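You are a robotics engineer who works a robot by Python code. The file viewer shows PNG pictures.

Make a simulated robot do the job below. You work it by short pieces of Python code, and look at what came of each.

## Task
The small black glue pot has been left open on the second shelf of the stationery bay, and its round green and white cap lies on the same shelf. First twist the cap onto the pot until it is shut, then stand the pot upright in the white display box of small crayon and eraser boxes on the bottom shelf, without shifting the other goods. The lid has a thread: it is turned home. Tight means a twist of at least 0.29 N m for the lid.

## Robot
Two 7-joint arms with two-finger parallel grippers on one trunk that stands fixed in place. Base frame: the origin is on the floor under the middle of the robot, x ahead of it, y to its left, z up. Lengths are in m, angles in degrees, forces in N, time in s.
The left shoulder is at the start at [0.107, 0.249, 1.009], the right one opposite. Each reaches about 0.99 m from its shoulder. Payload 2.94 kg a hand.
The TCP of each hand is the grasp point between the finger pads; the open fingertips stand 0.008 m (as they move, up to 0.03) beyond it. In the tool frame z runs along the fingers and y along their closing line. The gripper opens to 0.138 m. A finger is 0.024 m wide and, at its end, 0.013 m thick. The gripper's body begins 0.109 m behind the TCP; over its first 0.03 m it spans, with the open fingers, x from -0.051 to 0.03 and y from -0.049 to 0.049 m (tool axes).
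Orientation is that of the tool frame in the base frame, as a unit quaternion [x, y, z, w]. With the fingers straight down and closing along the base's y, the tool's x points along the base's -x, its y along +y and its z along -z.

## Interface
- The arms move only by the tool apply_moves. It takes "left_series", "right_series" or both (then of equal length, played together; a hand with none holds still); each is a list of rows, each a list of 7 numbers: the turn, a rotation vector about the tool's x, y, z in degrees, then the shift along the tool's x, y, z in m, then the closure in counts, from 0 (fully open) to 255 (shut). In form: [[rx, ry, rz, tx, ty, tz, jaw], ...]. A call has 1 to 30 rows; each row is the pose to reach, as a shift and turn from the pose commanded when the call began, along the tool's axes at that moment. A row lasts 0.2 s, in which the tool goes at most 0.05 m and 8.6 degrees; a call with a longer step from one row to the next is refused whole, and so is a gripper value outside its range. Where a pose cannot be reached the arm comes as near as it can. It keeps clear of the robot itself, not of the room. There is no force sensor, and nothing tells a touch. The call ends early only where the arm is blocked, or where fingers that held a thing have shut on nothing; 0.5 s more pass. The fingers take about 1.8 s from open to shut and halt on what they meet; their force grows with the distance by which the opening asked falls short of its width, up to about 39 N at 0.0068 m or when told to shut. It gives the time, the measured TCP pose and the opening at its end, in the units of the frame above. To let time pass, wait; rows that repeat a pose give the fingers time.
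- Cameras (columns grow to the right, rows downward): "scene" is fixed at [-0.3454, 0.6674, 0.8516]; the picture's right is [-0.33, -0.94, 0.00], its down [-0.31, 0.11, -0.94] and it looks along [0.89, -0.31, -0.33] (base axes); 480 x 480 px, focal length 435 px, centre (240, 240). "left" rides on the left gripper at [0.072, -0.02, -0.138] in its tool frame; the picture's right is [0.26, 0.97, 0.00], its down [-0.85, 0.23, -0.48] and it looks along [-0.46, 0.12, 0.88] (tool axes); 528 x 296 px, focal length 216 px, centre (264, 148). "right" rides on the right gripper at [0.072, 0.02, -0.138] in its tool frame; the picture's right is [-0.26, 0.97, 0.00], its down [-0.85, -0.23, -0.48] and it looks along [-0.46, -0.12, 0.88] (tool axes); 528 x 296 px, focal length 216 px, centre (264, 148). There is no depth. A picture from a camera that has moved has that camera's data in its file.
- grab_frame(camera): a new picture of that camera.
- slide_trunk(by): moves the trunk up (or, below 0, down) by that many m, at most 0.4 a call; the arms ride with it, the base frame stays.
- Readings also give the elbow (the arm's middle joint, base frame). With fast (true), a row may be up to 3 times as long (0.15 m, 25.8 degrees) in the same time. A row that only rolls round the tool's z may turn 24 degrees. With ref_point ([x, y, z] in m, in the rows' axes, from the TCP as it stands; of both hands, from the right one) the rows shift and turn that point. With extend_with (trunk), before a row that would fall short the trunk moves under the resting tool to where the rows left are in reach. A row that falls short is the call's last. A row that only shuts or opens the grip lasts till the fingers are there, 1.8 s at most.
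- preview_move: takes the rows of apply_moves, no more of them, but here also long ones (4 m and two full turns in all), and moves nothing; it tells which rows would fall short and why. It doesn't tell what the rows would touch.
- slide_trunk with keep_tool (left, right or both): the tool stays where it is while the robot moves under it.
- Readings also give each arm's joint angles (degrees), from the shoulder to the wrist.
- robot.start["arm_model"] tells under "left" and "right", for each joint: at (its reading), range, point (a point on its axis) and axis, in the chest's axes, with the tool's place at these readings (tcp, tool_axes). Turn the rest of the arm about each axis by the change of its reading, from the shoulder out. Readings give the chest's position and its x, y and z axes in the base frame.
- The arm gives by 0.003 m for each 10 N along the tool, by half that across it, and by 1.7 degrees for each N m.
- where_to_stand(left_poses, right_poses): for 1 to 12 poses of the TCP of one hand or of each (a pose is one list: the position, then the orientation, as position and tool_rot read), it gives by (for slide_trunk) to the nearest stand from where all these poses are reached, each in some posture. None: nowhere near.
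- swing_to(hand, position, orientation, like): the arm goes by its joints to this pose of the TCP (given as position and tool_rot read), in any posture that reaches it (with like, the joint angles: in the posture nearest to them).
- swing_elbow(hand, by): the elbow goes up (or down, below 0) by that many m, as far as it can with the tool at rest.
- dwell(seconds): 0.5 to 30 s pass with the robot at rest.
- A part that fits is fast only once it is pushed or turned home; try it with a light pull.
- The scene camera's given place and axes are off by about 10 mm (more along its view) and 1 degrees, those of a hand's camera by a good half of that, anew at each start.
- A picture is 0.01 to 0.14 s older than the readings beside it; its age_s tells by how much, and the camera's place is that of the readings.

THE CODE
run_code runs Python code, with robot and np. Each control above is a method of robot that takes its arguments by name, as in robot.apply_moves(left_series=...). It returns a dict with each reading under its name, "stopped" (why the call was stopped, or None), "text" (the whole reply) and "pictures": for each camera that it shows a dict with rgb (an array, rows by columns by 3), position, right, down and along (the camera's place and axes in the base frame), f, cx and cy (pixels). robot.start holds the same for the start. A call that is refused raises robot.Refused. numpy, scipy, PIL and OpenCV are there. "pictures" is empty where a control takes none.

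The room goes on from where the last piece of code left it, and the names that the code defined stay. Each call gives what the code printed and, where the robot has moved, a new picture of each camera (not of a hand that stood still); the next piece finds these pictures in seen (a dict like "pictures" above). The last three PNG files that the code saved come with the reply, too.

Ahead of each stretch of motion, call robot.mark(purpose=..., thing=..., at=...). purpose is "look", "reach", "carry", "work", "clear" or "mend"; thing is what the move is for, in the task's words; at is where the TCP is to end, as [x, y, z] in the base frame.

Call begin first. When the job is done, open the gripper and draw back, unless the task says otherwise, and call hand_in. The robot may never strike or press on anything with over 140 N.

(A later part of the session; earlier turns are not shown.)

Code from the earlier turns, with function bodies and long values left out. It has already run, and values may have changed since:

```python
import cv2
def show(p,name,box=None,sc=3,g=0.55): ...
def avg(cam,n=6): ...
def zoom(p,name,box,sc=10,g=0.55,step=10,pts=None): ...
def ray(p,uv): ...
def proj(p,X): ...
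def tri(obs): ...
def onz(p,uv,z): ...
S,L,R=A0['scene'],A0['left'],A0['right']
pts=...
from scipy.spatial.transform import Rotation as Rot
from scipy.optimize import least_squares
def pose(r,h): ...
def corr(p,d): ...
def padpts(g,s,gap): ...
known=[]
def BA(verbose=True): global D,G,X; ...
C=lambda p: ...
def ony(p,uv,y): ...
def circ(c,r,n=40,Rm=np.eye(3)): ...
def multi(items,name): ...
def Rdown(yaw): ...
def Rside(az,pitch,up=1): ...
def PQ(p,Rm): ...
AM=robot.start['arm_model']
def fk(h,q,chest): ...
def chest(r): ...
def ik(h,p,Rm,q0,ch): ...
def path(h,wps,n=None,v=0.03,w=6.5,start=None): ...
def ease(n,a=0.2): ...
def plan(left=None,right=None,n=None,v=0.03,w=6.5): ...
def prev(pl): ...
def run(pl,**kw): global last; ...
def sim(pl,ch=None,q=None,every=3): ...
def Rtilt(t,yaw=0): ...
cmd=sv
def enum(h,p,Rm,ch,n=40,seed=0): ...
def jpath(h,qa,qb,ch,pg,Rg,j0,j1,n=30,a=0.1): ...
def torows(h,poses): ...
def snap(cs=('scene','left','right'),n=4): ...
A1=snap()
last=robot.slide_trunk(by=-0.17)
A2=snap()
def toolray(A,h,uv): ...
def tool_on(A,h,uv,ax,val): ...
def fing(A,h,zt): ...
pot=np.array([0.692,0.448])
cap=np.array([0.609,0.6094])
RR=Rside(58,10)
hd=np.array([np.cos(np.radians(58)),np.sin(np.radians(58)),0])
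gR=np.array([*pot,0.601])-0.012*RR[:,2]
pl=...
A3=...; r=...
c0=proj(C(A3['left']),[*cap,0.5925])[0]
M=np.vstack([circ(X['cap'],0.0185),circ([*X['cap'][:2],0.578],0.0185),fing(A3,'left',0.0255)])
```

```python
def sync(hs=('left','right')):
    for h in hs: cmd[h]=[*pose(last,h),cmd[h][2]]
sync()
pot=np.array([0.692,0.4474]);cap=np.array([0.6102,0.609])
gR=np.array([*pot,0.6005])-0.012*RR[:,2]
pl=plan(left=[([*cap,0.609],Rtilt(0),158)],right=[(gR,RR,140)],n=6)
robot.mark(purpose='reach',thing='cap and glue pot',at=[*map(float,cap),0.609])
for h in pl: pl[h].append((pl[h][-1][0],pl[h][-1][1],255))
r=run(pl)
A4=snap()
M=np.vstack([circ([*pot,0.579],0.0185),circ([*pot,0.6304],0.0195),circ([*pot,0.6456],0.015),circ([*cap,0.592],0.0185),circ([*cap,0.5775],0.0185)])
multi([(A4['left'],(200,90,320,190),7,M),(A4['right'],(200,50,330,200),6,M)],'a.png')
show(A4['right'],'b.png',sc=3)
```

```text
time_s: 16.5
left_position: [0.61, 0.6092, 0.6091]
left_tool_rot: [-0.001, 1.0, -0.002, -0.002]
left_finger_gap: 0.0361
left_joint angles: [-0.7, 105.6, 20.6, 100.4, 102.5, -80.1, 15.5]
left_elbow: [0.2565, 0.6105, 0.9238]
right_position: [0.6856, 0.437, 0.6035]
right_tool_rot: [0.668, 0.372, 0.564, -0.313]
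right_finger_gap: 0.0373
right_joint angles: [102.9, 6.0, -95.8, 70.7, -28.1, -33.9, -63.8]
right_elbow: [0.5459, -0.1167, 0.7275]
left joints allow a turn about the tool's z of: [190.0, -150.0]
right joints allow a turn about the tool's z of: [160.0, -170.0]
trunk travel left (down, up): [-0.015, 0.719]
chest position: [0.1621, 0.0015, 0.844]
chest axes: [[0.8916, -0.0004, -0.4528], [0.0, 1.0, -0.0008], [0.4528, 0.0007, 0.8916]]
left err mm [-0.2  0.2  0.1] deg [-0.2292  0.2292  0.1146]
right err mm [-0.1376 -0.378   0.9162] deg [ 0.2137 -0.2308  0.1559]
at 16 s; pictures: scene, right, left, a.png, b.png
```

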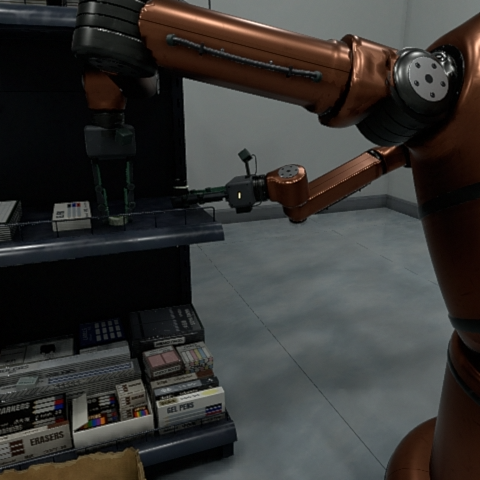

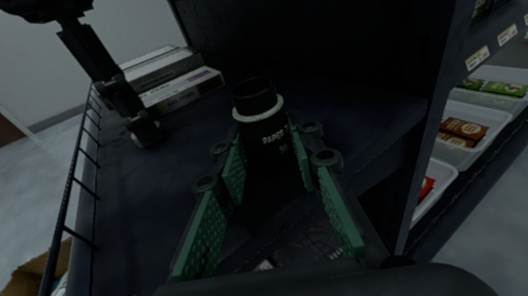

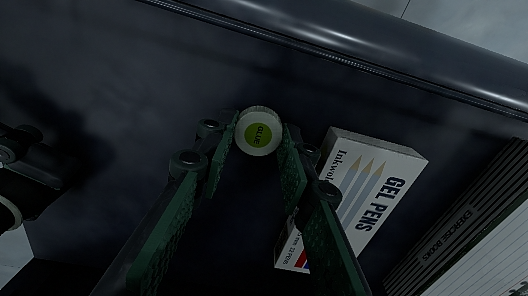

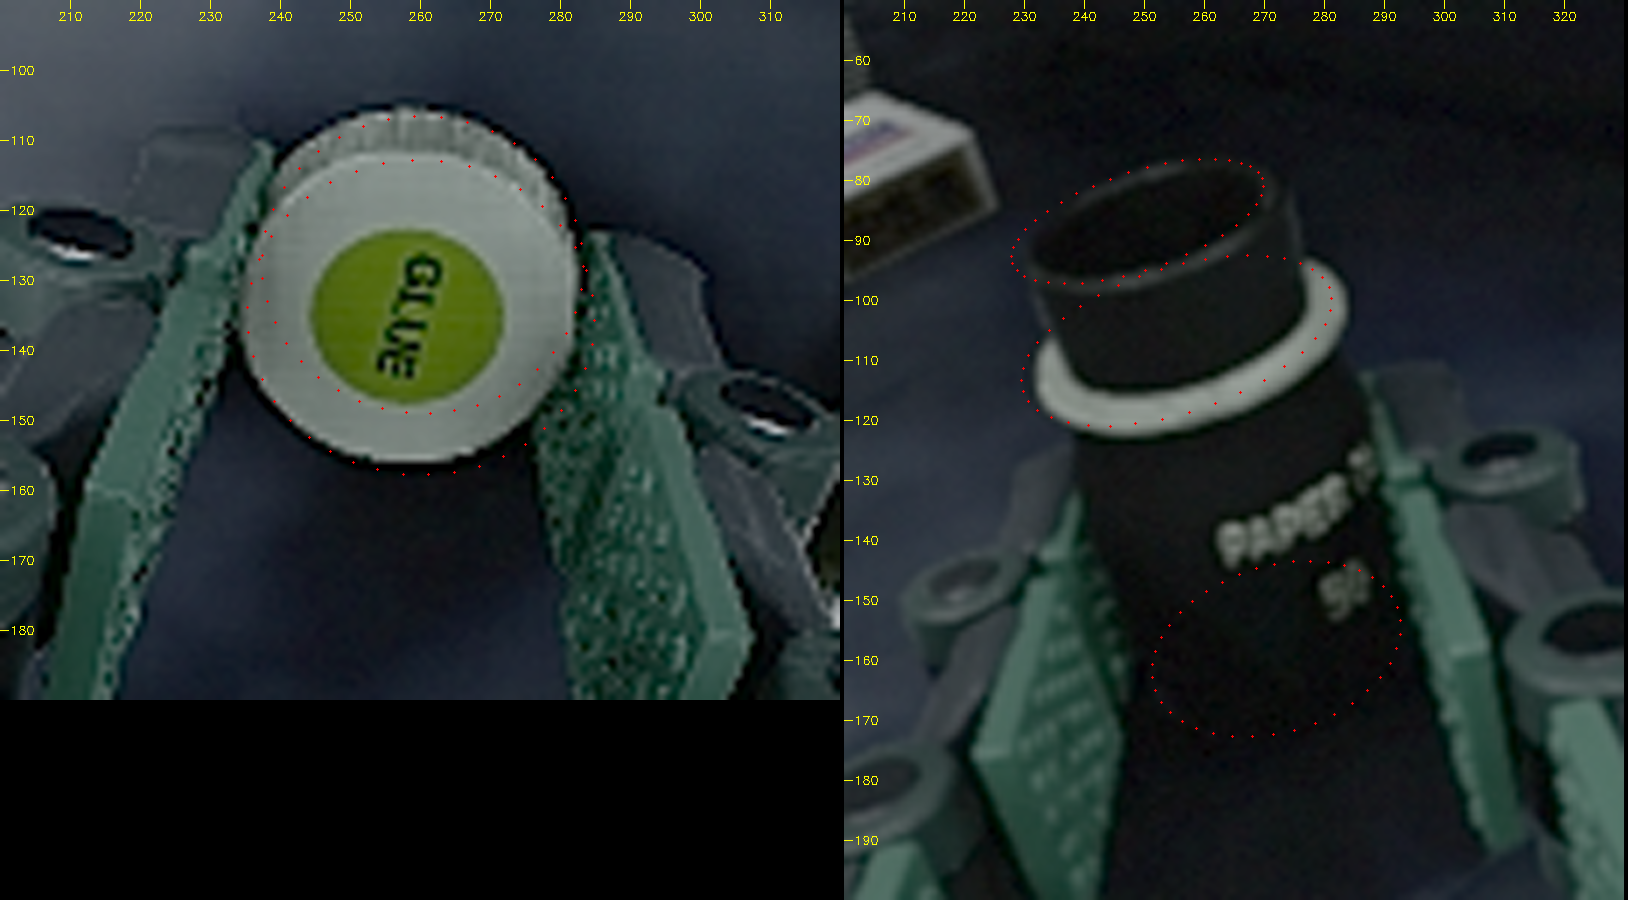

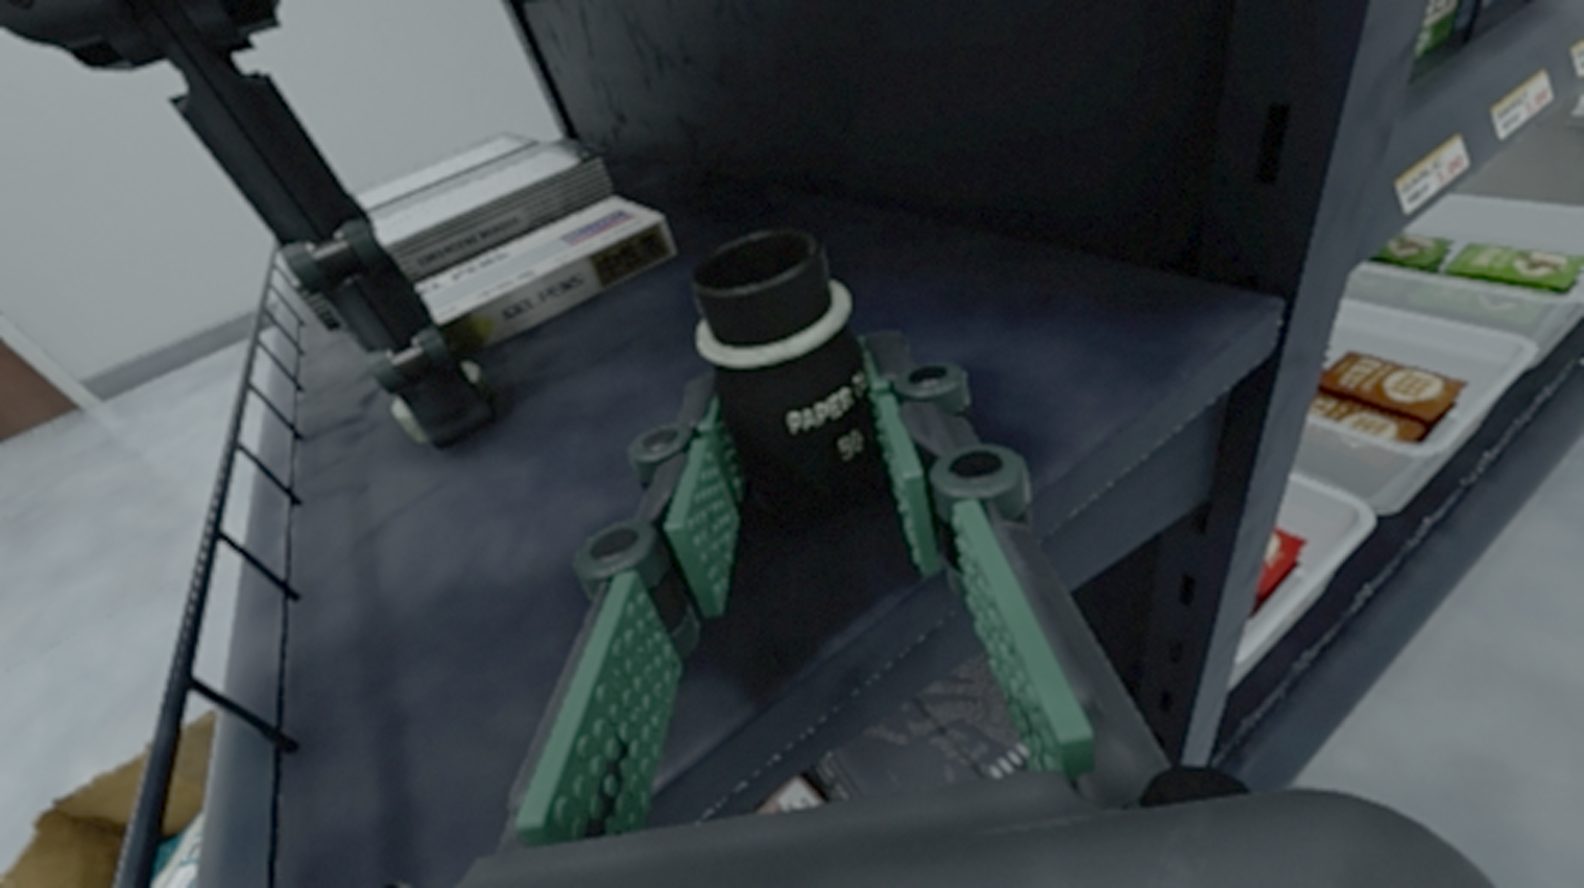

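```python
print('carton',tri([(C(S),(134,447)),(C(L),(307.3,17))]))
BOX={'upper':([0.50,0.40,0.9445],[0.85,1.4,1.1]),'mid':([0.497,0.40,0.545],[0.85,1.4,0.615])}
def dbox(P,b): return np.linalg.norm(np.maximum(0,np.maximum(np.array(b[0])-P,P-np.array(b[1]))),axis=-1).min()
def armpts(h,q,ch):
    m=AM[h]; Rm=np.eye(3); t=np.zeros(3); P=[];Ax=[]
    for i in range(7):
        p=np.array(m['point'][i]); a=np.array(m['axis'][i]); a=a/np.linalg.norm(a)
        P.append(Rm@p+t);Ax.append(Rm@a)
        Ri=Rot.from_rotvec(a*np.radians(q[i]-m['at'][i])).as_matrix()
        t=Rm@(p-Ri@p)+t; Rm=Rm@Ri
    P=np.array(P)@ch[1].T+ch[0];Ax=np.array(Ax)@ch[1].T
    e=P[4]+Ax[4]*((P[5]-P[4])@Ax[4])
    return P,np.linspace(P[4],e,15),np.linspace(e,P[5],4)
def sim2(pl,every=2,q=None):
    out={}
    for h,x in pl.items():
        qq=np.array(last[h+'_joint angles'] if q is None else q[h]); c=chest(last)
        for i,(p,Rm,j) in enumerate(x):
            qq,e=ik(h,p,Rm,qq,c)
            if i%every==0 or i==len(x)-1:
                P,fa,wr=armpts(h,qq,c)
                print(h,i,np.round(p,3),np.round(qq),'e%.1f'%e,'elb',np.round(P[3],2),' '.join('%s f%.3f w%.3f'%(k,dbox(fa,b),dbox(wr,b)) for k,b in BOX.items()))
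        out[h]=qq
    return out
pR0=cmd['right'][0]
pl=plan(left=[([0.608,0.60,0.625],Rtilt(12),255),([0.605,0.40,0.625],Rtilt(10,20),255),([0.60,0.30,0.62],Rtilt(0,40),255),([0.60,0.26,0.59],Rtilt(0,60),255)],
   right=[(pR0+[0,-0.01,0.015],RR,255),([0.66,0.33,0.61],RR,255),([0.595,0.25,0.50],RR,255)])
q=sim2(pl)
print()
pl2=plan(left=[([0.605,0.609,0.627],Rtilt(10),255),([0.58,0.609,0.645],Rtilt(25),255),([0.53,0.60,0.66],Rtilt(28),255),([0.43,0.58,0.63],Rtilt(15,10),255),([0.38,0.52,0.43],Rtilt(0,60),255)],
   right=[(pR0+[0,-0.01,0.015],RR,255),([0.6,0.33,0.61],RR,255),([0.43,0.36,0.45],RR,255),([0.375,0.51,0.34],Rside(80,10),255)])
q=sim2(pl2)
```

```text
carton (array([0.3113, 0.6134, 0.2411]), [[12.4, -0.2], [6.2, 3.6]])
left 0 [0.61  0.609 0.61 ] [ -1. 104.  23. 101. 100. -81.  16.] e0.0 elb [0.25 0.61 0.91] upper f0.064 w0.077 mid f0.252 w0.252
left 2 [0.609 0.605 0.622] [ -4.  94.  33. 107.  92. -84.  19.] e0.0 elb [0.22 0.62 0.86] upper f0.071 w0.068 mid f0.257 w0.259
left 4 [0.607 0.582 0.625] [ -5.  90.  37. 114.  88. -84.  26.] e0.0 elb [0.2  0.62 0.84] upper f0.073 w0.068 mid f0.253 w0.257
left 6 [0.607 0.523 0.625] [ -4.  93.  35. 121.  89. -82.  42.] e0.0 elb [0.21 0.62 0.86] upper f0.074 w0.067 mid f0.255 w0.255
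left 8 [0.606 0.45  0.625] [ -3. 101.  31. 129.  91. -76.  60.] e0.0 elb [0.24 0.61 0.9 ] upper f0.072 w0.067 mid f0.254 w0.254
left 10 [0.604 0.385 0.625] [ -5. 114.  29. 132.  96. -67.  77.] e0.0 elb [0.28 0.59 0.97] upper f0.059 w0.067 mid f0.262 w0.262
left 12 [0.601 0.323 0.622] [-11. 130.  34. 130. 107. -60.  92.] e0.0 elb [0.34 0.53 1.03] upper f0.036 w0.103 mid f0.285 w0.275
left 14 [0.6   0.283 0.614] [-14. 138.  37. 129. 112. -57. 106.] e0.0 elb [0.37 0.49 1.05] upper f0.038 w0.138 mid f0.297 w0.282
left 16 [0.6   0.264 0.597] [-17. 142.  37. 129. 111. -52. 119.] e0.0 elb [0.39 0.47 1.06] upper f0.039 w0.164 mid f0.291 w0.275
left 18 [0.6  0.26 0.59] [-17. 144.  36. 129. 111. -50. 123.] e0.0 elb [0.39 0.46 1.06] upper f0.039 w0.171 mid f0.287 w0.271
right 0 [0.686 0.436 0.605] [103.   6. -96.  71. -27. -34. -64.] e0.0 elb [ 0.55 -0.12  0.73] upper f0.407 w0.345 mid f0.202 w0.182
right 2 [0.686 0.425 0.618] [105.   9. -96.  75. -25. -35. -65.] e0.0 elb [ 0.55 -0.13  0.74] upper f0.402 w0.340 mid f0.213 w0.195
right 4 [0.681 0.394 0.616] [104.  13. -97.  82. -26. -38. -66.] e0.0 elb [ 0.56 -0.16  0.74] upper f0.420 w0.359 mid f0.244 w0.225
right 6 [0.67  0.355 0.613] [102.  19. -98.  90. -28. -41. -66.] e0.0 elb [ 0.57 -0.2   0.74] upper f0.446 w0.386 mid f0.282 w0.263
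right 8 [0.658 0.325 0.609] [101.  23. -98.  96. -29. -43. -66.] e0.0 elb [ 0.57 -0.23  0.74] upper f0.469 w0.410 mid f0.312 w0.292
right 10 [0.645 0.302 0.596] [  99.   25. -100.   99.  -32.  -45.  -66.] e0.0 elb [ 0.57 -0.25  0.73] upper f0.495 w0.437 mid f0.336 w0.314
right 12 [0.631 0.281 0.572] [  96.   27. -101.  101.  -36.  -46.  -65.] e0.0 elb [ 0.56 -0.26  0.71] upper f0.527 w0.468 mid f0.357 w0.334
right 14 [0.614 0.263 0.54 ] [  92.   28. -102.  101.  -42.  -47.  -64.] e0.0 elb [ 0.55 -0.28  0.69] upper f0.562 w0.504 mid f0.376 w0.352
right 16 [0.6   0.253 0.51 ] [  89.   28. -104.  100.  -46.  -47.  -62.] e0.0 elb [ 0.54 -0.28  0.67] upper f0.591 w0.533 mid f0.390 w0.363
right 18 [0.595 0.25  0.5  ] [  87.   27. -104.   99.  -48.  -48.  -62.] e0.0 elb [ 0.54 -0.28  0.66] upper f0.601 w0.543 mid f0.394 w0.366

left 0 [0.61  0.609 0.61 ] [ -1. 104.  22. 101. 101. -81.  16.] e0.0 elb [0.25 0.61 0.91] upper f0.063 w0.077 mid f0.252 w0.252
left 2 [0.608 0.609 0.619] [ -3.  97.  30. 105.  95. -84.  18.] e0.0 elb [0.23 0.62 0.88] upper f0.070 w0.070 mid f0.258 w0.258
left 4 [0.601 0.609 0.632] [ -6.  86.  41. 112.  87. -85.  18.] e0.0 elb [0.18 0.63 0.83] upper f0.068 w0.063 mid f0.255 w0.262
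left 6 [0.58  0.609 0.645] [-10.  74.  50. 122.  80. -83.  17.] e0.0 elb [0.13 0.62 0.77] upper f0.088 w0.073 mid f0.256 w0.259
left 8 [0.531 0.6   0.66 ] [-14.  66.  60. 130.  80. -87.  16.] e0.0 elb [0.08 0.6  0.74] upper f0.124 w0.106 mid f0.282 w0.283
left 10 [0.475 0.591 0.651] [-19.  62.  64. 134.  83. -93.  21.] e0.0 elb [0.05 0.59 0.74] upper f0.150 w0.132 mid f0.299 w0.299
left 12 [0.432 0.581 0.632] [-22.  60.  66. 138.  85. -97.  26.] e0.0 elb [0.03 0.58 0.74] upper f0.170 w0.152 mid f0.300 w0.296
left 14 [0.414 0.57  0.607] [-23.  58.  62. 141.  82. -98.  38.] e0.0 elb [0.02 0.58 0.74] upper f0.184 w0.165 mid f0.285 w0.279
left 16 [0.399 0.558 0.572] [-24.  57.  56. 143.  78. -97.  50.] e0.0 elb [0.01 0.57 0.73] upper f0.204 w0.184 mid f0.260 w0.252
left 18 [0.388 0.545 0.528] [-23.  56.  47. 143.  71. -96.  61.] e0.0 elb [0.01 0.57 0.72] upper f0.229 w0.211 mid f0.227 w0.215
left 20 [0.382 0.532 0.478] [-21.  54.  36. 142.  64. -95.  72.] e0.0 elb [0.02 0.56 0.7 ] upper f0.261 w0.247 mid f0.190 w0.174
left 22 [0.38  0.523 0.442] [-18.  53.  29. 139.  60. -95.  78.] e0.0 elb [0.02 0.56 0.68] upper f0.286 w0.274 mid f0.165 w0.146
left 24 [0.38 0.52 0.43] [-17.  52.  27. 138.  59. -94.  80.] e0.0 elb [0.02 0.55 0.68] upper f0.294 w0.284 mid f0.157 w0.137
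right 0 [0.686 0.436 0.606] [103.   6. -96.  71. -27. -34. -64.] e0.0 elb [ 0.55 -0.12  0.73] upper f0.407 w0.344 mid f0.203 w0.182
right 2 [0.685 0.422 0.618] [104.   9. -96.  76. -25. -36. -65.] e0.0 elb [ 0.55 -0.13  0.74] upper f0.404 w0.342 mid f0.216 w0.198
right 4 [0.663 0.379 0.616] [103.  15. -98.  87. -26. -41. -67.] e0.0 elb [ 0.56 -0.17  0.74] upper f0.429 w0.369 mid f0.258 w0.240
right 6 [0.614 0.334 0.612] [ 102.   20. -100.  101.  -27.  -50.  -69.] e0.0 elb [ 0.57 -0.21  0.74] upper f0.461 w0.403 mid f0.302 w0.284
right 8 [0.571 0.331 0.599] [ 100.   18. -102.  105.  -28.  -57.  -71.] e0.0 elb [ 0.56 -0.2   0.72] upper f0.476 w0.419 mid f0.308 w0.291
right 10 [0.523 0.336 0.562] [  95.   14. -105.  104.  -31.  -62.  -71.] e0.0 elb [ 0.54 -0.18  0.69] upper f0.508 w0.452 mid f0.314 w0.299
right 12 [0.477 0.344 0.513] [  90.    8. -110.   99.  -36.  -65.  -70.] e0.0 elb [ 0.52 -0.16  0.65] upper f0.552 w0.498 mid f0.327 w0.311
right 14 [0.44  0.355 0.465] [  85.    3. -114.   92.  -40.  -67.  -68.] e0.0 elb [ 0.49 -0.14  0.61] upper f0.588 w0.542 mid f0.345 w0.324
right 16 [0.416 0.373 0.429] [  83.   -0. -117.   85.  -44.  -62.  -63.] e0.0 elb [ 0.47 -0.13  0.6 ] upper f0.603 w0.571 mid f0.351 w0.328
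right 18 [0.396 0.411 0.395] [  83.   -6. -119.   73.  -49.  -53.  -54.] e0.0 elb [ 0.45 -0.1   0.6 ] upper f0.595 w0.587 mid f0.334 w0.314
right 20 [0.382 0.462 0.364] [  83.  -14. -123.   56.  -57.  -44.  -40.] e0.0 elb [ 0.42 -0.05  0.6 ] upper f0.568 w0.595 mid f0.301 w0.291
right 22 [0.376 0.498 0.346] [  83.  -22. -127.   41.  -65.  -38.  -24.] e0.0 elb [ 0.39 -0.01  0.61] upper f0.543 w0.600 mid f0.270 w0.270
right 24 [0.375 0.51  0.34 ] [  79.  -23. -121.   34.  -80.  -33.  -18.] e0.0 elb [ 0.37 -0.01  0.59] upper f0.550 w0.601 mid f0.259 w0.259
at 16 s; pictures: none, as the robot has not moved
```

```python
def ev(pl,q=None):
    o=''
    for h,x in pl.items():
        qq=np.array(last[h+'_joint angles'] if q is None else q[h]); c=chest(last); mn=9;me=9;em=0;j4=0
        for p,Rm,j in x:
            qq,e=ik(h,p,Rm,qq,c); P,fa,wr=armpts(h,qq,c); em=max(em,e);j4=max(j4,qq[3])
            mn=min([mn]+[dbox(np.vstack([fa,wr]),b) for b in BOX.values()]); me=min([me]+[dbox(P[3:5],b) for b in BOX.values()])
        o+=' %s clr %.3f elbclr %.3f e%.1f j4 %.0f q%s elb%s'%(h[0],mn,me,em,j4,np.round(qq),np.round(P[3],2))
    return o
def mk(T,yaw,az=65):
    T=np.array(T)
    return plan(left=[([0.603,0.60,0.628],Rtilt(15),255),([0.595,0.42,0.635],Rtilt(22,10),255),([0.58,0.29,0.61],Rtilt(18,25),255),(T,Rtilt(0,yaw),255)],
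     right=[(pR0+[0,-0.01,0.015],RR,255),([0.655,0.32,0.60],RR,255),(T+[0.01,-0.01,-0.06]+np.array([0,0,-0.0]),Rside(az,10),255),(T+[-0.005,-0.01,-0.10],Rside(az,10),255)],n=28)
for T in [(0.55,0.25,0.45),(0.55,0.22,0.40),(0.52,0.25,0.38),(0.58,0.22,0.5),(0.6,0.25,0.5),(0.55,0.27,0.42)]:
    print(T,ev(mk(T,60)))
```

```text
(0.55, 0.25, 0.45)  l clr 0.063 elbclr 0.086 e7.7 j4 144 q[-66. 138.  65. 132.  72. -56. 143.] elb[0.42 0.52 0.91] r clr 0.181 elbclr 0.424 e0.0 j4 99 q[  77.   22. -108.   77.  -78.  -41.  -38.] elb[ 0.49 -0.27  0.59]
(0.55, 0.22, 0.4)  l clr 0.063 elbclr 0.065 e7.5 j4 144 q[-66. 147.  58. 128.  66. -49. 151.] elb[0.46 0.48 0.89] r clr 0.181 elbclr 0.424 e0.0 j4 99 q[  74.   21. -111.   70.  -86.  -44.  -28.] elb[ 0.47 -0.27  0.58]
(0.52, 0.25, 0.38)  l clr 0.063 elbclr 0.072 e6.8 j4 144 q[-66. 145.  50. 130.  58. -45. 155.] elb[0.45 0.49 0.89] r clr 0.181 elbclr 0.424 e0.0 j4 99 q[  72.   15. -114.   65.  -83.  -46.  -29.] elb[ 0.46 -0.24  0.56]
(0.58, 0.22, 0.5)  l clr 0.063 elbclr 0.076 e7.7 j4 144 q[-66. 139.  77. 130.  82. -64. 140.] elb[0.43 0.51 0.91] r clr 0.181 elbclr 0.424 e0.0 j4 100 q[  79.   30. -104.   87.  -76.  -37.  -41.] elb[ 0.5  -0.32  0.62]
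(0.6, 0.25, 0.5)  l clr 0.063 elbclr 0.081 e7.7 j4 144 q[-66. 137.  76. 126.  84. -63. 134.] elb[0.42 0.52 0.91] r clr 0.181 elbclr 0.424 e0.0 j4 98 q[  80.   26. -102.   81.  -77.  -34.  -38.] elb[ 0.51 -0.29  0.62]
(0.55, 0.27, 0.42)  l clr 0.063 elbclr 0.086 e7.0 j4 144 q[-66. 139.  59. 130.  69. -51. 143.] elb[0.42 0.52 0.91] r clr 0.181 elbclr 0.424 e0.0 j4 98 q[  76.   16. -110.   69.  -80.  -42.  -32.] elb[ 0.48 -0.24  0.58]
at 16 s; pictures: none, as the robot has not moved
```

```python
def elbq(h,z):
    lo,hi=np.array(AM[h]['range']).T; q0=np.array(last[h+'_joint angles']); ch=chest(last); p,Rm,_=fk(h,q0,ch)
    def f(q):
        a,b,P=fk(h,q,ch); return np.r_[(a-p)*1000,Rot.from_matrix(b@Rm.T).as_rotvec()*300,(P[3][2]-z)*300]
    return least_squares(f,q0,bounds=(lo,hi)).x
def mk(T,yaw,az=60,t=5,x=0.61):
    T=np.array(T)
    return plan(left=[([0.61,0.595,0.622],Rtilt(t),255),([x,0.42,0.622],Rtilt(t,10),255),([x-0.005,0.31,0.61],Rtilt(t,20),255),(T,Rtilt(0,yaw),255)],
     right=[(pR0+[0,-0.01,0.015],RR,255),([0.655,0.32,0.60],RR,255),(T+[0.01,-0.01,-0.06],Rside(az,10),255),(T+[-0.005,-0.01,-0.10],Rside(az,10),255)],n=28)
for ez in (0.92,0.8,0.74):
  q={'left':elbq('left',ez),'right':last['right_joint angles']}; print(ez,np.round(q['left']))
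  for T in [(0.57,0.25,0.45),(0.55,0.25,0.38),(0.6,0.25,0.53),(0.62,0.22,0.6)]:
    print(T,ev(mk(T,60),q))
```

```text
0.92 [ -0. 105.  20. 100. 102. -80.  16.]
(0.57, 0.25, 0.45)  l clr 0.027 elbclr 0.027 e0.0 j4 133 q[-44. 147.  41. 130.  79. -41. 144.] elb[0.45 0.46 0.97] r clr 0.181 elbclr 0.424 e0.0 j4 99 q[  76.   20. -108.   76.  -72.  -44.  -41.] elb[ 0.48 -0.26  0.59]
(0.55, 0.25, 0.38)  l clr 0.029 elbclr 0.029 e0.0 j4 134 q[-64. 147.  50. 126.  64. -43. 151.] elb[0.46 0.48 0.9 ] r clr 0.181 elbclr 0.424 e0.0 j4 98 q[  72.   14. -113.   63.  -79.  -47.  -31.] elb[ 0.46 -0.23  0.56]
(0.6, 0.25, 0.53)  l clr 0.023 elbclr 0.023 e0.0 j4 132 q[-28. 147.  38. 128. 101. -44. 131.] elb[0.43 0.45 1.03] r clr 0.181 elbclr 0.424 e0.0 j4 99 q[  81.   26. -104.   88.  -62.  -41.  -51.] elb[ 0.51 -0.29  0.63]
(0.62, 0.22, 0.6)  l clr 0.037 elbclr 0.037 e0.0 j4 132 q[-23. 147.  46. 125. 112. -54. 126.] elb[0.42 0.44 1.05] r clr 0.181 elbclr 0.424 e0.0 j4 105 q[  86.   35. -101.  100.  -55.  -40.  -57.] elb[ 0.53 -0.33  0.67]
0.8 [  23.   86.   16.  102.   86. -102.   17.]
(0.57, 0.25, 0.45)  l clr 0.066 elbclr 0.083 e0.0 j4 138 q[  47.   59.  -32.  134.   61. -104.  128.] elb[0.35 0.53 0.64] r clr 0.181 elbclr 0.424 e0.0 j4 99 q[  76.   20. -108.   76.  -72.  -44.  -41.] elb[ 0.48 -0.26  0.59]
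(0.55, 0.25, 0.38)  l clr 0.066 elbclr 0.089 e0.0 j4 138 q[ 40.  56. -37. 131.  50. -98. 125.] elb[0.32 0.52 0.61] r clr 0.181 elbclr 0.424 e0.0 j4 98 q[  72.   14. -113.   63.  -79.  -47.  -31.] elb[ 0.46 -0.23  0.56]
(0.6, 0.25, 0.53)  l clr 0.066 elbclr 0.099 e0.0 j4 137 q[  56.   62.  -27.  134.   74. -110.  130.] elb[0.4  0.53 0.68] r clr 0.181 elbclr 0.424 e0.0 j4 99 q[  81.   26. -104.   88.  -62.  -41.  -51.] elb[ 0.51 -0.29  0.63]
(0.62, 0.22, 0.6)  l clr 0.066 elbclr 0.110 e0.0 j4 137 q[  69.   60.  -27.  131.   84. -115.  136.] elb[0.45 0.5  0.71] r clr 0.181 elbclr 0.424 e0.0 j4 105 q[  86.   35. -101.  100.  -55.  -40.  -57.] elb[ 0.53 -0.33  0.67]
0.74 [  30.   76.   19.  102.   78. -113.   16.]
(0.57, 0.25, 0.45)  l clr 0.066 elbclr 0.079 e0.0 j4 137 q[  44.   54.  -27.  134.   58. -109.  125.] elb[0.35 0.51 0.61] r clr 0.181 elbclr 0.424 e0.0 j4 99 q[  76.   20. -108.   76.  -72.  -44.  -41.] elb[ 0.48 -0.26  0.59]
(0.55, 0.25, 0.38)  l clr 0.066 elbclr 0.085 e0.0 j4 138 q[  37.   51.  -32.  131.   47. -102.  121.] elb[0.31 0.51 0.58] r clr 0.181 elbclr 0.424 e0.0 j4 98 q[  72.   14. -113.   63.  -79.  -47.  -31.] elb[ 0.46 -0.23  0.56]
(0.6, 0.25, 0.53)  l clr 0.066 elbclr 0.084 e0.0 j4 136 q[  54.   58.  -23.  133.   72. -114.  129.] elb[0.39 0.51 0.66] r clr 0.181 elbclr 0.424 e0.0 j4 99 q[  81.   26. -104.   88.  -62.  -41.  -51.] elb[ 0.51 -0.29  0.63]
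(0.62, 0.22, 0.6)  l clr 0.066 elbclr 0.110 e0.0 j4 136 q[  69.   60.  -27.  131.   84. -115.  136.] elb[0.45 0.5  0.71] r clr 0.181 elbclr 0.424 e0.0 j4 105 q[  86.   35. -101.  100.  -55.  -40.  -57.] elb[ 0.53 -0.33  0.67]
at 16 s; pictures: none, as the robot has not moved
```

```python
T=np.array([0.60,0.25,0.57])
robot.mark(purpose='carry',thing='cap and glue pot',at=list(map(float,T)))
last=robot.swing_elbow(hand='left',by=-0.115); print(last['text'])
sync(['left'])
p,Rm=pose(A4['r'],'right'); top_t=Rm.T@(np.array([*pot,0.6456])-p); ax_t=Rm.T@[0,0,1]; print(top_t,ax_t)
RRh=cmd['right'][1]
pRT=np.array([T[0],T[1],T[2]-0.0315-0.025])-RRh@top_t; print(pRT)
pl=plan(left=[([0.61,0.602,0.621],Rtilt(3),255),([0.61,0.42,0.622],Rtilt(5,15),255),([0.605,0.31,0.612],Rtilt(4,55),255),(T,Rtilt(0,93),255)],
     right=[(pR0+[0,-0.005,0.015],RRh,255),([0.655,0.32,0.61],RRh,255),(pRT+[0.004,0.006,0.004],RRh,255),(pRT,RRh,255)],n=28)
pr=plan(right=[(pR0+[0,-0.005,0.015],RRh,255),([0.655,0.33,0.61],RRh,255),(pRT,RRh,255)],n=22)['right']
pl['right']=pr+[pr[-1]]*6
print(ev(pl)); r=prev(pl)
```

```text
time_s: 17.8
left_position: [0.6101, 0.6092, 0.6092]
left_tool_rot: [-0.001, 1.0, -0.001, -0.002]
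left_finger_gap: 0.0361
left_joint angles: [21.2, 88.0, 15.5, 102.2, 88.1, -99.7, 17.4]
left_elbow: [0.256, 0.6165, 0.8097]
right_position: [0.6853, 0.4371, 0.6035]
right_tool_rot: [0.668, 0.372, 0.563, -0.313]
right_finger_gap: 0.0373
right_joint angles: [103.2, 6.1, -95.8, 71.0, -27.8, -34.1, -64.0]
right_elbow: [0.5427, -0.1209, 0.7277]
trunk travel left (down, up): [-0.015, 0.719]
chest position: [0.1645, 0.0007, 0.8432]
chest axes: [[0.8907, -0.0004, -0.4547], [0.0, 1.0, -0.0008], [0.4547, 0.0007, 0.8907]]
[0.0436 0.     0.0049] [ 0.9857  0.0014 -0.1684]
[0.5934 0.2395 0.4715]
 l clr 0.066 elbclr 0.129 e0.0 j4 136 q[  61.   65.  -25.  135.   82. -110.  166.] elb[0.41 0.53 0.71] r clr 0.181 elbclr 0.423 e0.0 j4 102 q[  85.   27. -105.   97.  -52.  -47.  -59.] elb[ 0.53 -0.29  0.65]
every row is in reach
at 18 s; pictures: scene
```

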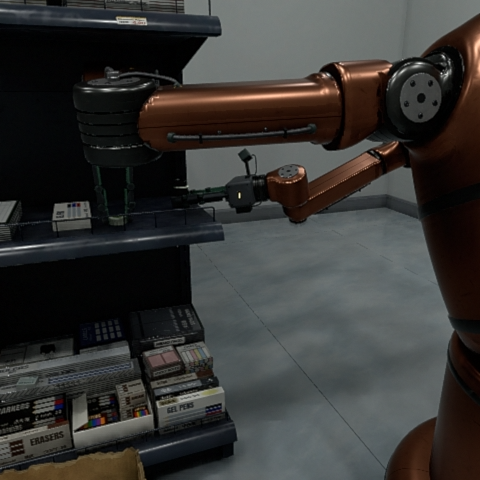

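```python
d=np.array([a[0]-b[0] for a,b in zip(pl['left'],pl['right'])])
print(np.round(d[::2],3))
ok=np.all((np.linalg.norm(d[:,:2],axis=1)>0.10)|(d[:,2]>0.09)); print(ok)
if ok:
    r=run(pl)
    A5=snap()
    show(A5['right'],'a.png',box=(150,0,380,200),sc=6)
    show(A5['left'],'b.png',box=(150,50,380,230),sc=6)
    zoom(A5['scene'],'c.png',(215,170,335,290),sc=9)
```

```text
[[-0.076  0.171  0.006]
 [-0.076  0.167  0.003]
 [-0.071  0.161  0.005]
 [-0.06   0.146  0.007]
 [-0.047  0.124  0.011]
 [-0.037  0.103  0.019]
 [-0.026  0.089  0.035]
 [-0.016  0.078  0.059]
 [-0.005  0.068  0.088]
 [ 0.004  0.056  0.117]
 [ 0.009  0.041  0.126]
 [ 0.008  0.025  0.116]
 [ 0.007  0.015  0.105]
 [ 0.007  0.011  0.099]]
False
at 18 s; pictures: none, as the robot has not moved
```

```python
pr=plan(right=[(pR0+[0,-0.005,0.015],RRh,255),([0.655,0.33,0.61],RRh,255),(pRT,RRh,255)],n=17)['right']
pl['right']=pr+[pr[-1]]*11
d=np.array([a[0]-b[0] for a,b in zip(pl['left'],pl['right'])])
ok=np.all((np.linalg.norm(d[:,:2],axis=1)>0.10)|(d[:,2]>0.09)); print(ok)
if ok:
    r=run(pl)
    A5=snap()
    show(A5['right'],'a.png',box=(150,0,380,200),sc=6)
    show(A5['left'],'b.png',box=(150,50,380,230),sc=6)
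    zoom(A5['scene'],'c.png',(215,170,335,290),sc=9)
```

```text
True
time_s: 24.0
left_position: [0.6003, 0.2495, 0.5689]
left_tool_rot: [0.723, -0.691, 0.001, -0.003]
left_finger_gap: 0.0361
left_joint angles: [66.9, 72.6, -34.3, 135.7, 84.0, -101.4, 166.7]
left_elbow: [0.4131, 0.5479, 0.7587]
right_position: [0.5936, 0.2396, 0.4709]
right_tool_rot: [0.67, 0.373, 0.561, -0.311]
right_finger_gap: 0.0373
right_joint angles: [85.1, 27.6, -105.0, 96.6, -52.2, -46.8, -58.8]
right_elbow: [0.5316, -0.2904, 0.648]
left joints allow a turn about the tool's z of: [340.0, 0.0]
right joints allow a turn about the tool's z of: [290.0, -150.0]
trunk travel left (down, up): [-0.015, 0.719]
chest position: [0.1641, 0.0004, 0.8437]
chest axes: [[0.8914, -0.0001, -0.4533], [0.0, 1.0, -0.0003], [0.4533, 0.0002, 0.8914]]
left err mm [ 0.3 -0.5 -1.1] deg [ 0.1705 -0.3197 -0.4071]
right err mm [ 0.198   0.1392 -0.5652] deg [-0.2033  0.0074  0.126 ]
at 24 s; pictures: scene, right, left, a.png, b.png, c.png
```

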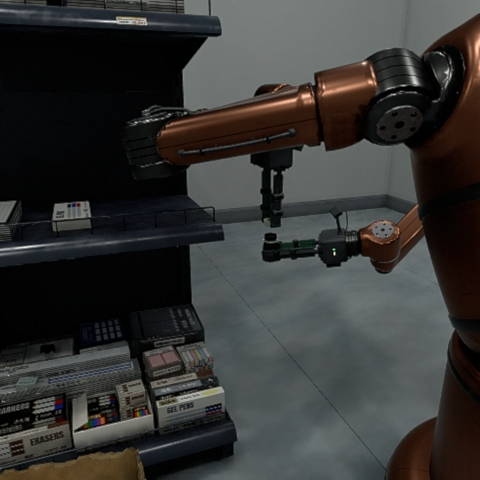

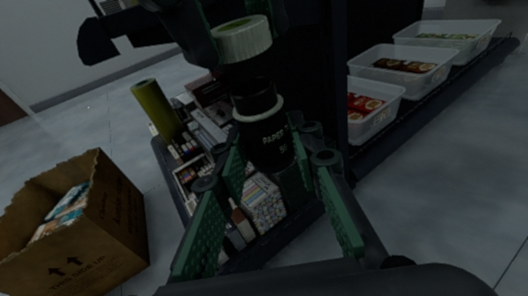

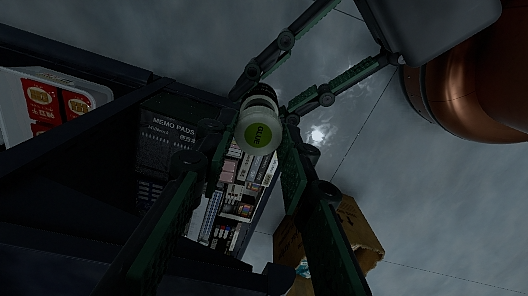

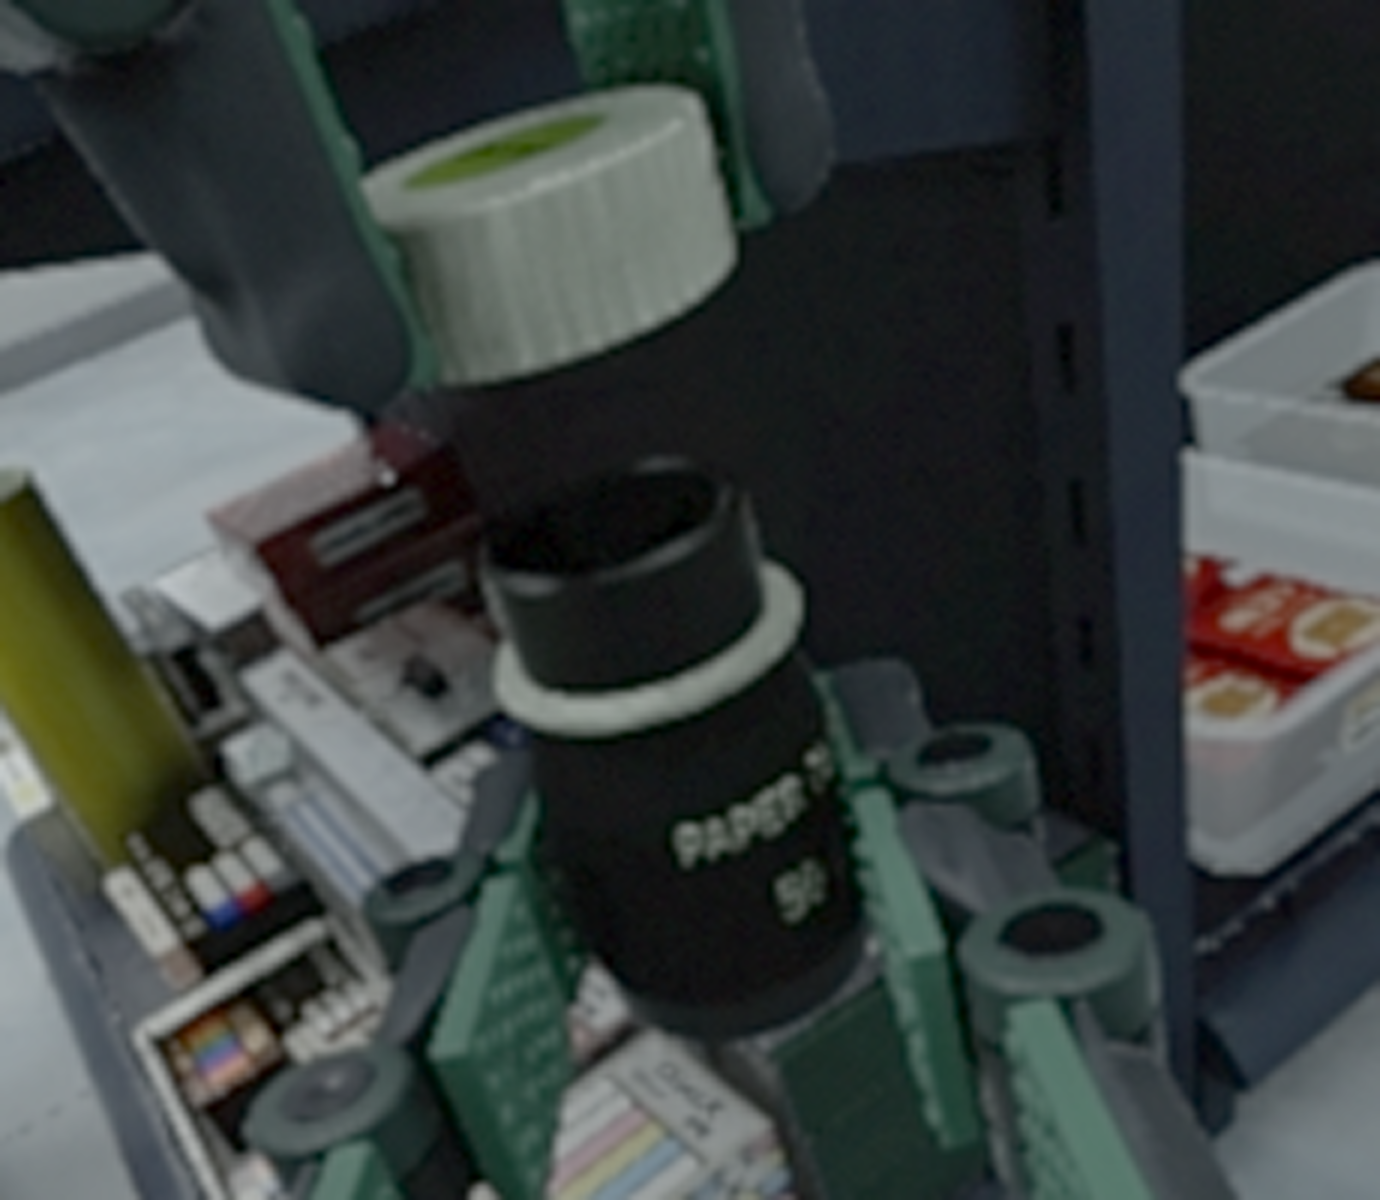

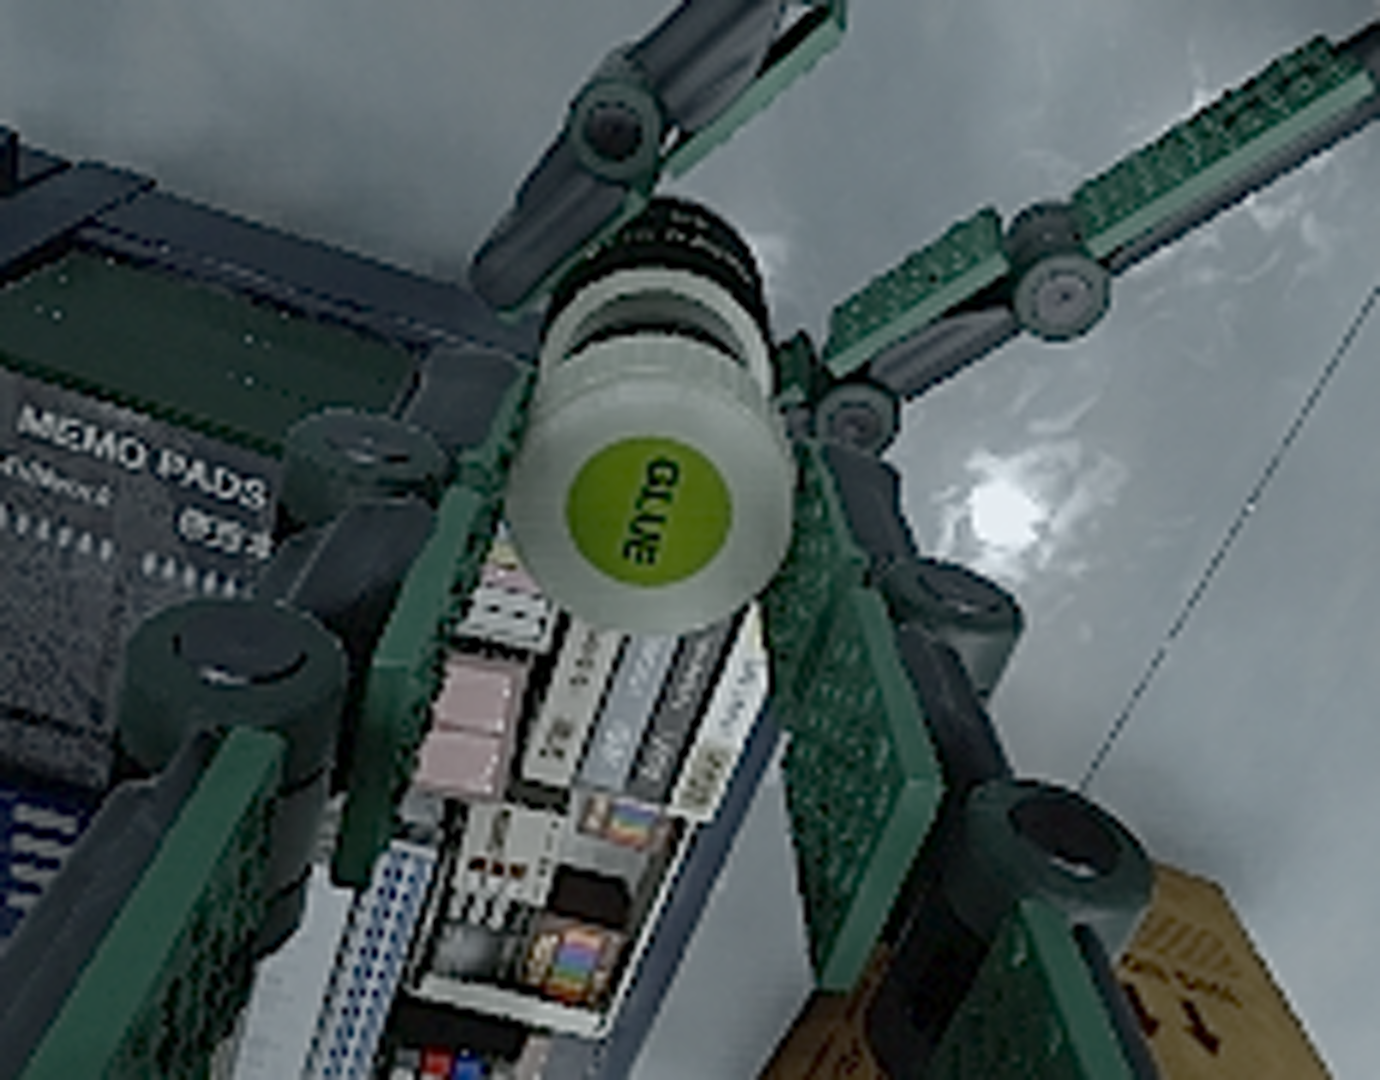

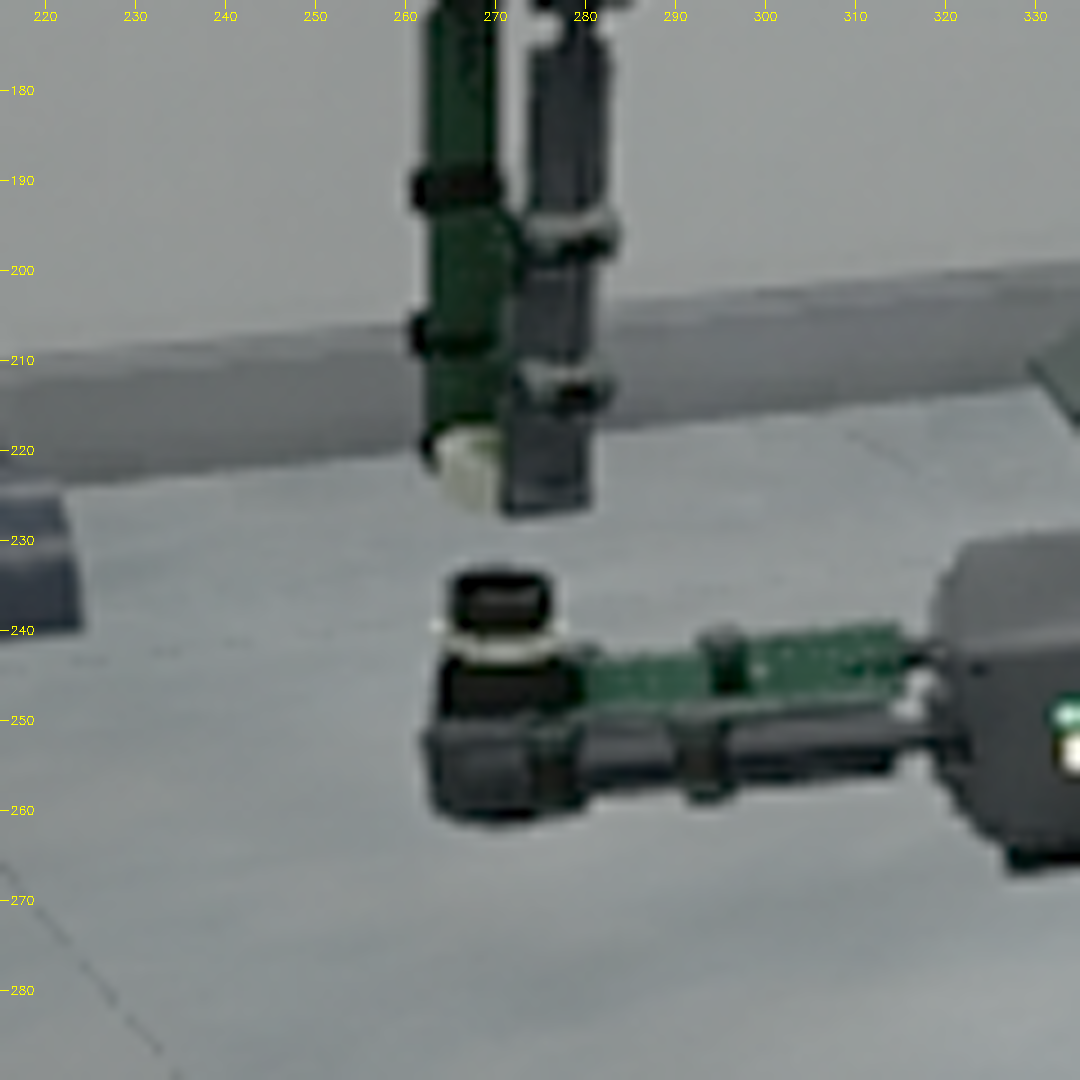

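```python
from scipy.ndimage import map_coordinates
from scipy.spatial import cKDTree
rz=lambda l:np.array(l,float)/6+[150,0]; lz=lambda l:np.array(l,float)/6+[150,50]
Rc,Lc=C(A5['right']),C(A5['left'])
def greenedge(p,box):
    im=np.asarray(p['rgb'],float)[box[1]:box[3],box[0]:box[2]]
    im=cv2.resize(im,None,fx=8,fy=8,interpolation=cv2.INTER_CUBIC)
    b=im[...,2]; g=(im[...,1]+im[...,0]-2*im[...,2])
    m=(g>g.max()*0.45).astype(np.uint8)
    c=max(cv2.findContours(m,cv2.RETR_EXTERNAL,cv2.CHAIN_APPROX_NONE)[0],key=cv2.contourArea)
    c=cv2.convexHull(c)[:,0]
    return (c+0.5)/8+box[:2]
gL=greenedge(A5['left'],(238,116,278,152)); gR_=rz([(403,185),(608,121),(500,128),(510,176),(560,116),(450,187)])
E={'green':[(Lc,gL[::4]),(Rc,gR_)],
'captop':[(Lc,lz([(506,510),(793,510),(648,633),(545,596),(752,594),(650,377)])),(Rc,rz([(362,187),(702,100),(640,86),(500,117),(420,150),(450,213),(550,187),(650,143)]))],
'capbot':[(Lc,lz([(655,333),(590,348),(720,348)])),(Rc,rz([(470,383),(550,370),(640,337),(700,300),(736,258)]))],
'neck':[(Lc,lz([(655,322),(600,335),(712,337)])),(Rc,rz([(481,562),(734,490),(665,457),(590,470),(520,505),(540,591),(620,577),(700,535)]))],
'ring':[(Lc,lz([(657,266),(600,281),(715,281),(560,317),(755,319),(773,370),(541,365)])),(Rc,rz([(495,680),(804,605),(790,568),(520,718),(590,737),(670,725),(740,692),(790,648)]))]}
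def mod(x):
    c=x[0:3];p=x[3:6]
    return {'green':(c,x[6]),'captop':(c,x[7]),'capbot':(c-[0,0,x[8]],x[7]),'neck':(p,x[9]),'ring':(p-[0,0,x[10]],x[11])}
def f(x):
    o=[];m=mod(x)
    for k,l in E.items():
        for cam,uv in l: o.append(cKDTree(proj(cam,circ(*m[k],n=3000))).query(uv)[0])
    return np.concatenate(o)
s_=least_squares(f,[0.6,0.25,0.552,0.6,0.25,0.513,0.0102,0.0183,0.0145,0.015,0.016,0.0195],diff_step=1e-4,x_scale=0.001)
xf=s_.x; print(xf,np.sqrt(np.mean(s_.fun**2)))
pL,RL=pose(last,'left'); print('cap top in left tool',RL.T@(xf[:3]-pL))
M=np.vstack([circ(*v) for v in mod(xf).values()])
multi([(A5['left'],(220,75,300,165),9,M),(A5['right'],(195,5,300,135),8,M)],'a.png')
multi([(A5['scene'],(250,205,295,265),16,M)],'b.png')
```

```text
[0.6012 0.248  0.5518 0.6015 0.25   0.5137 0.0105 0.0189 0.0148 0.0151 0.0165 0.0193] 1.1560957733941333
cap top in left tool [ 0.0016 -0.0008  0.0171]
at 24 s; pictures: a.png, b.png
```

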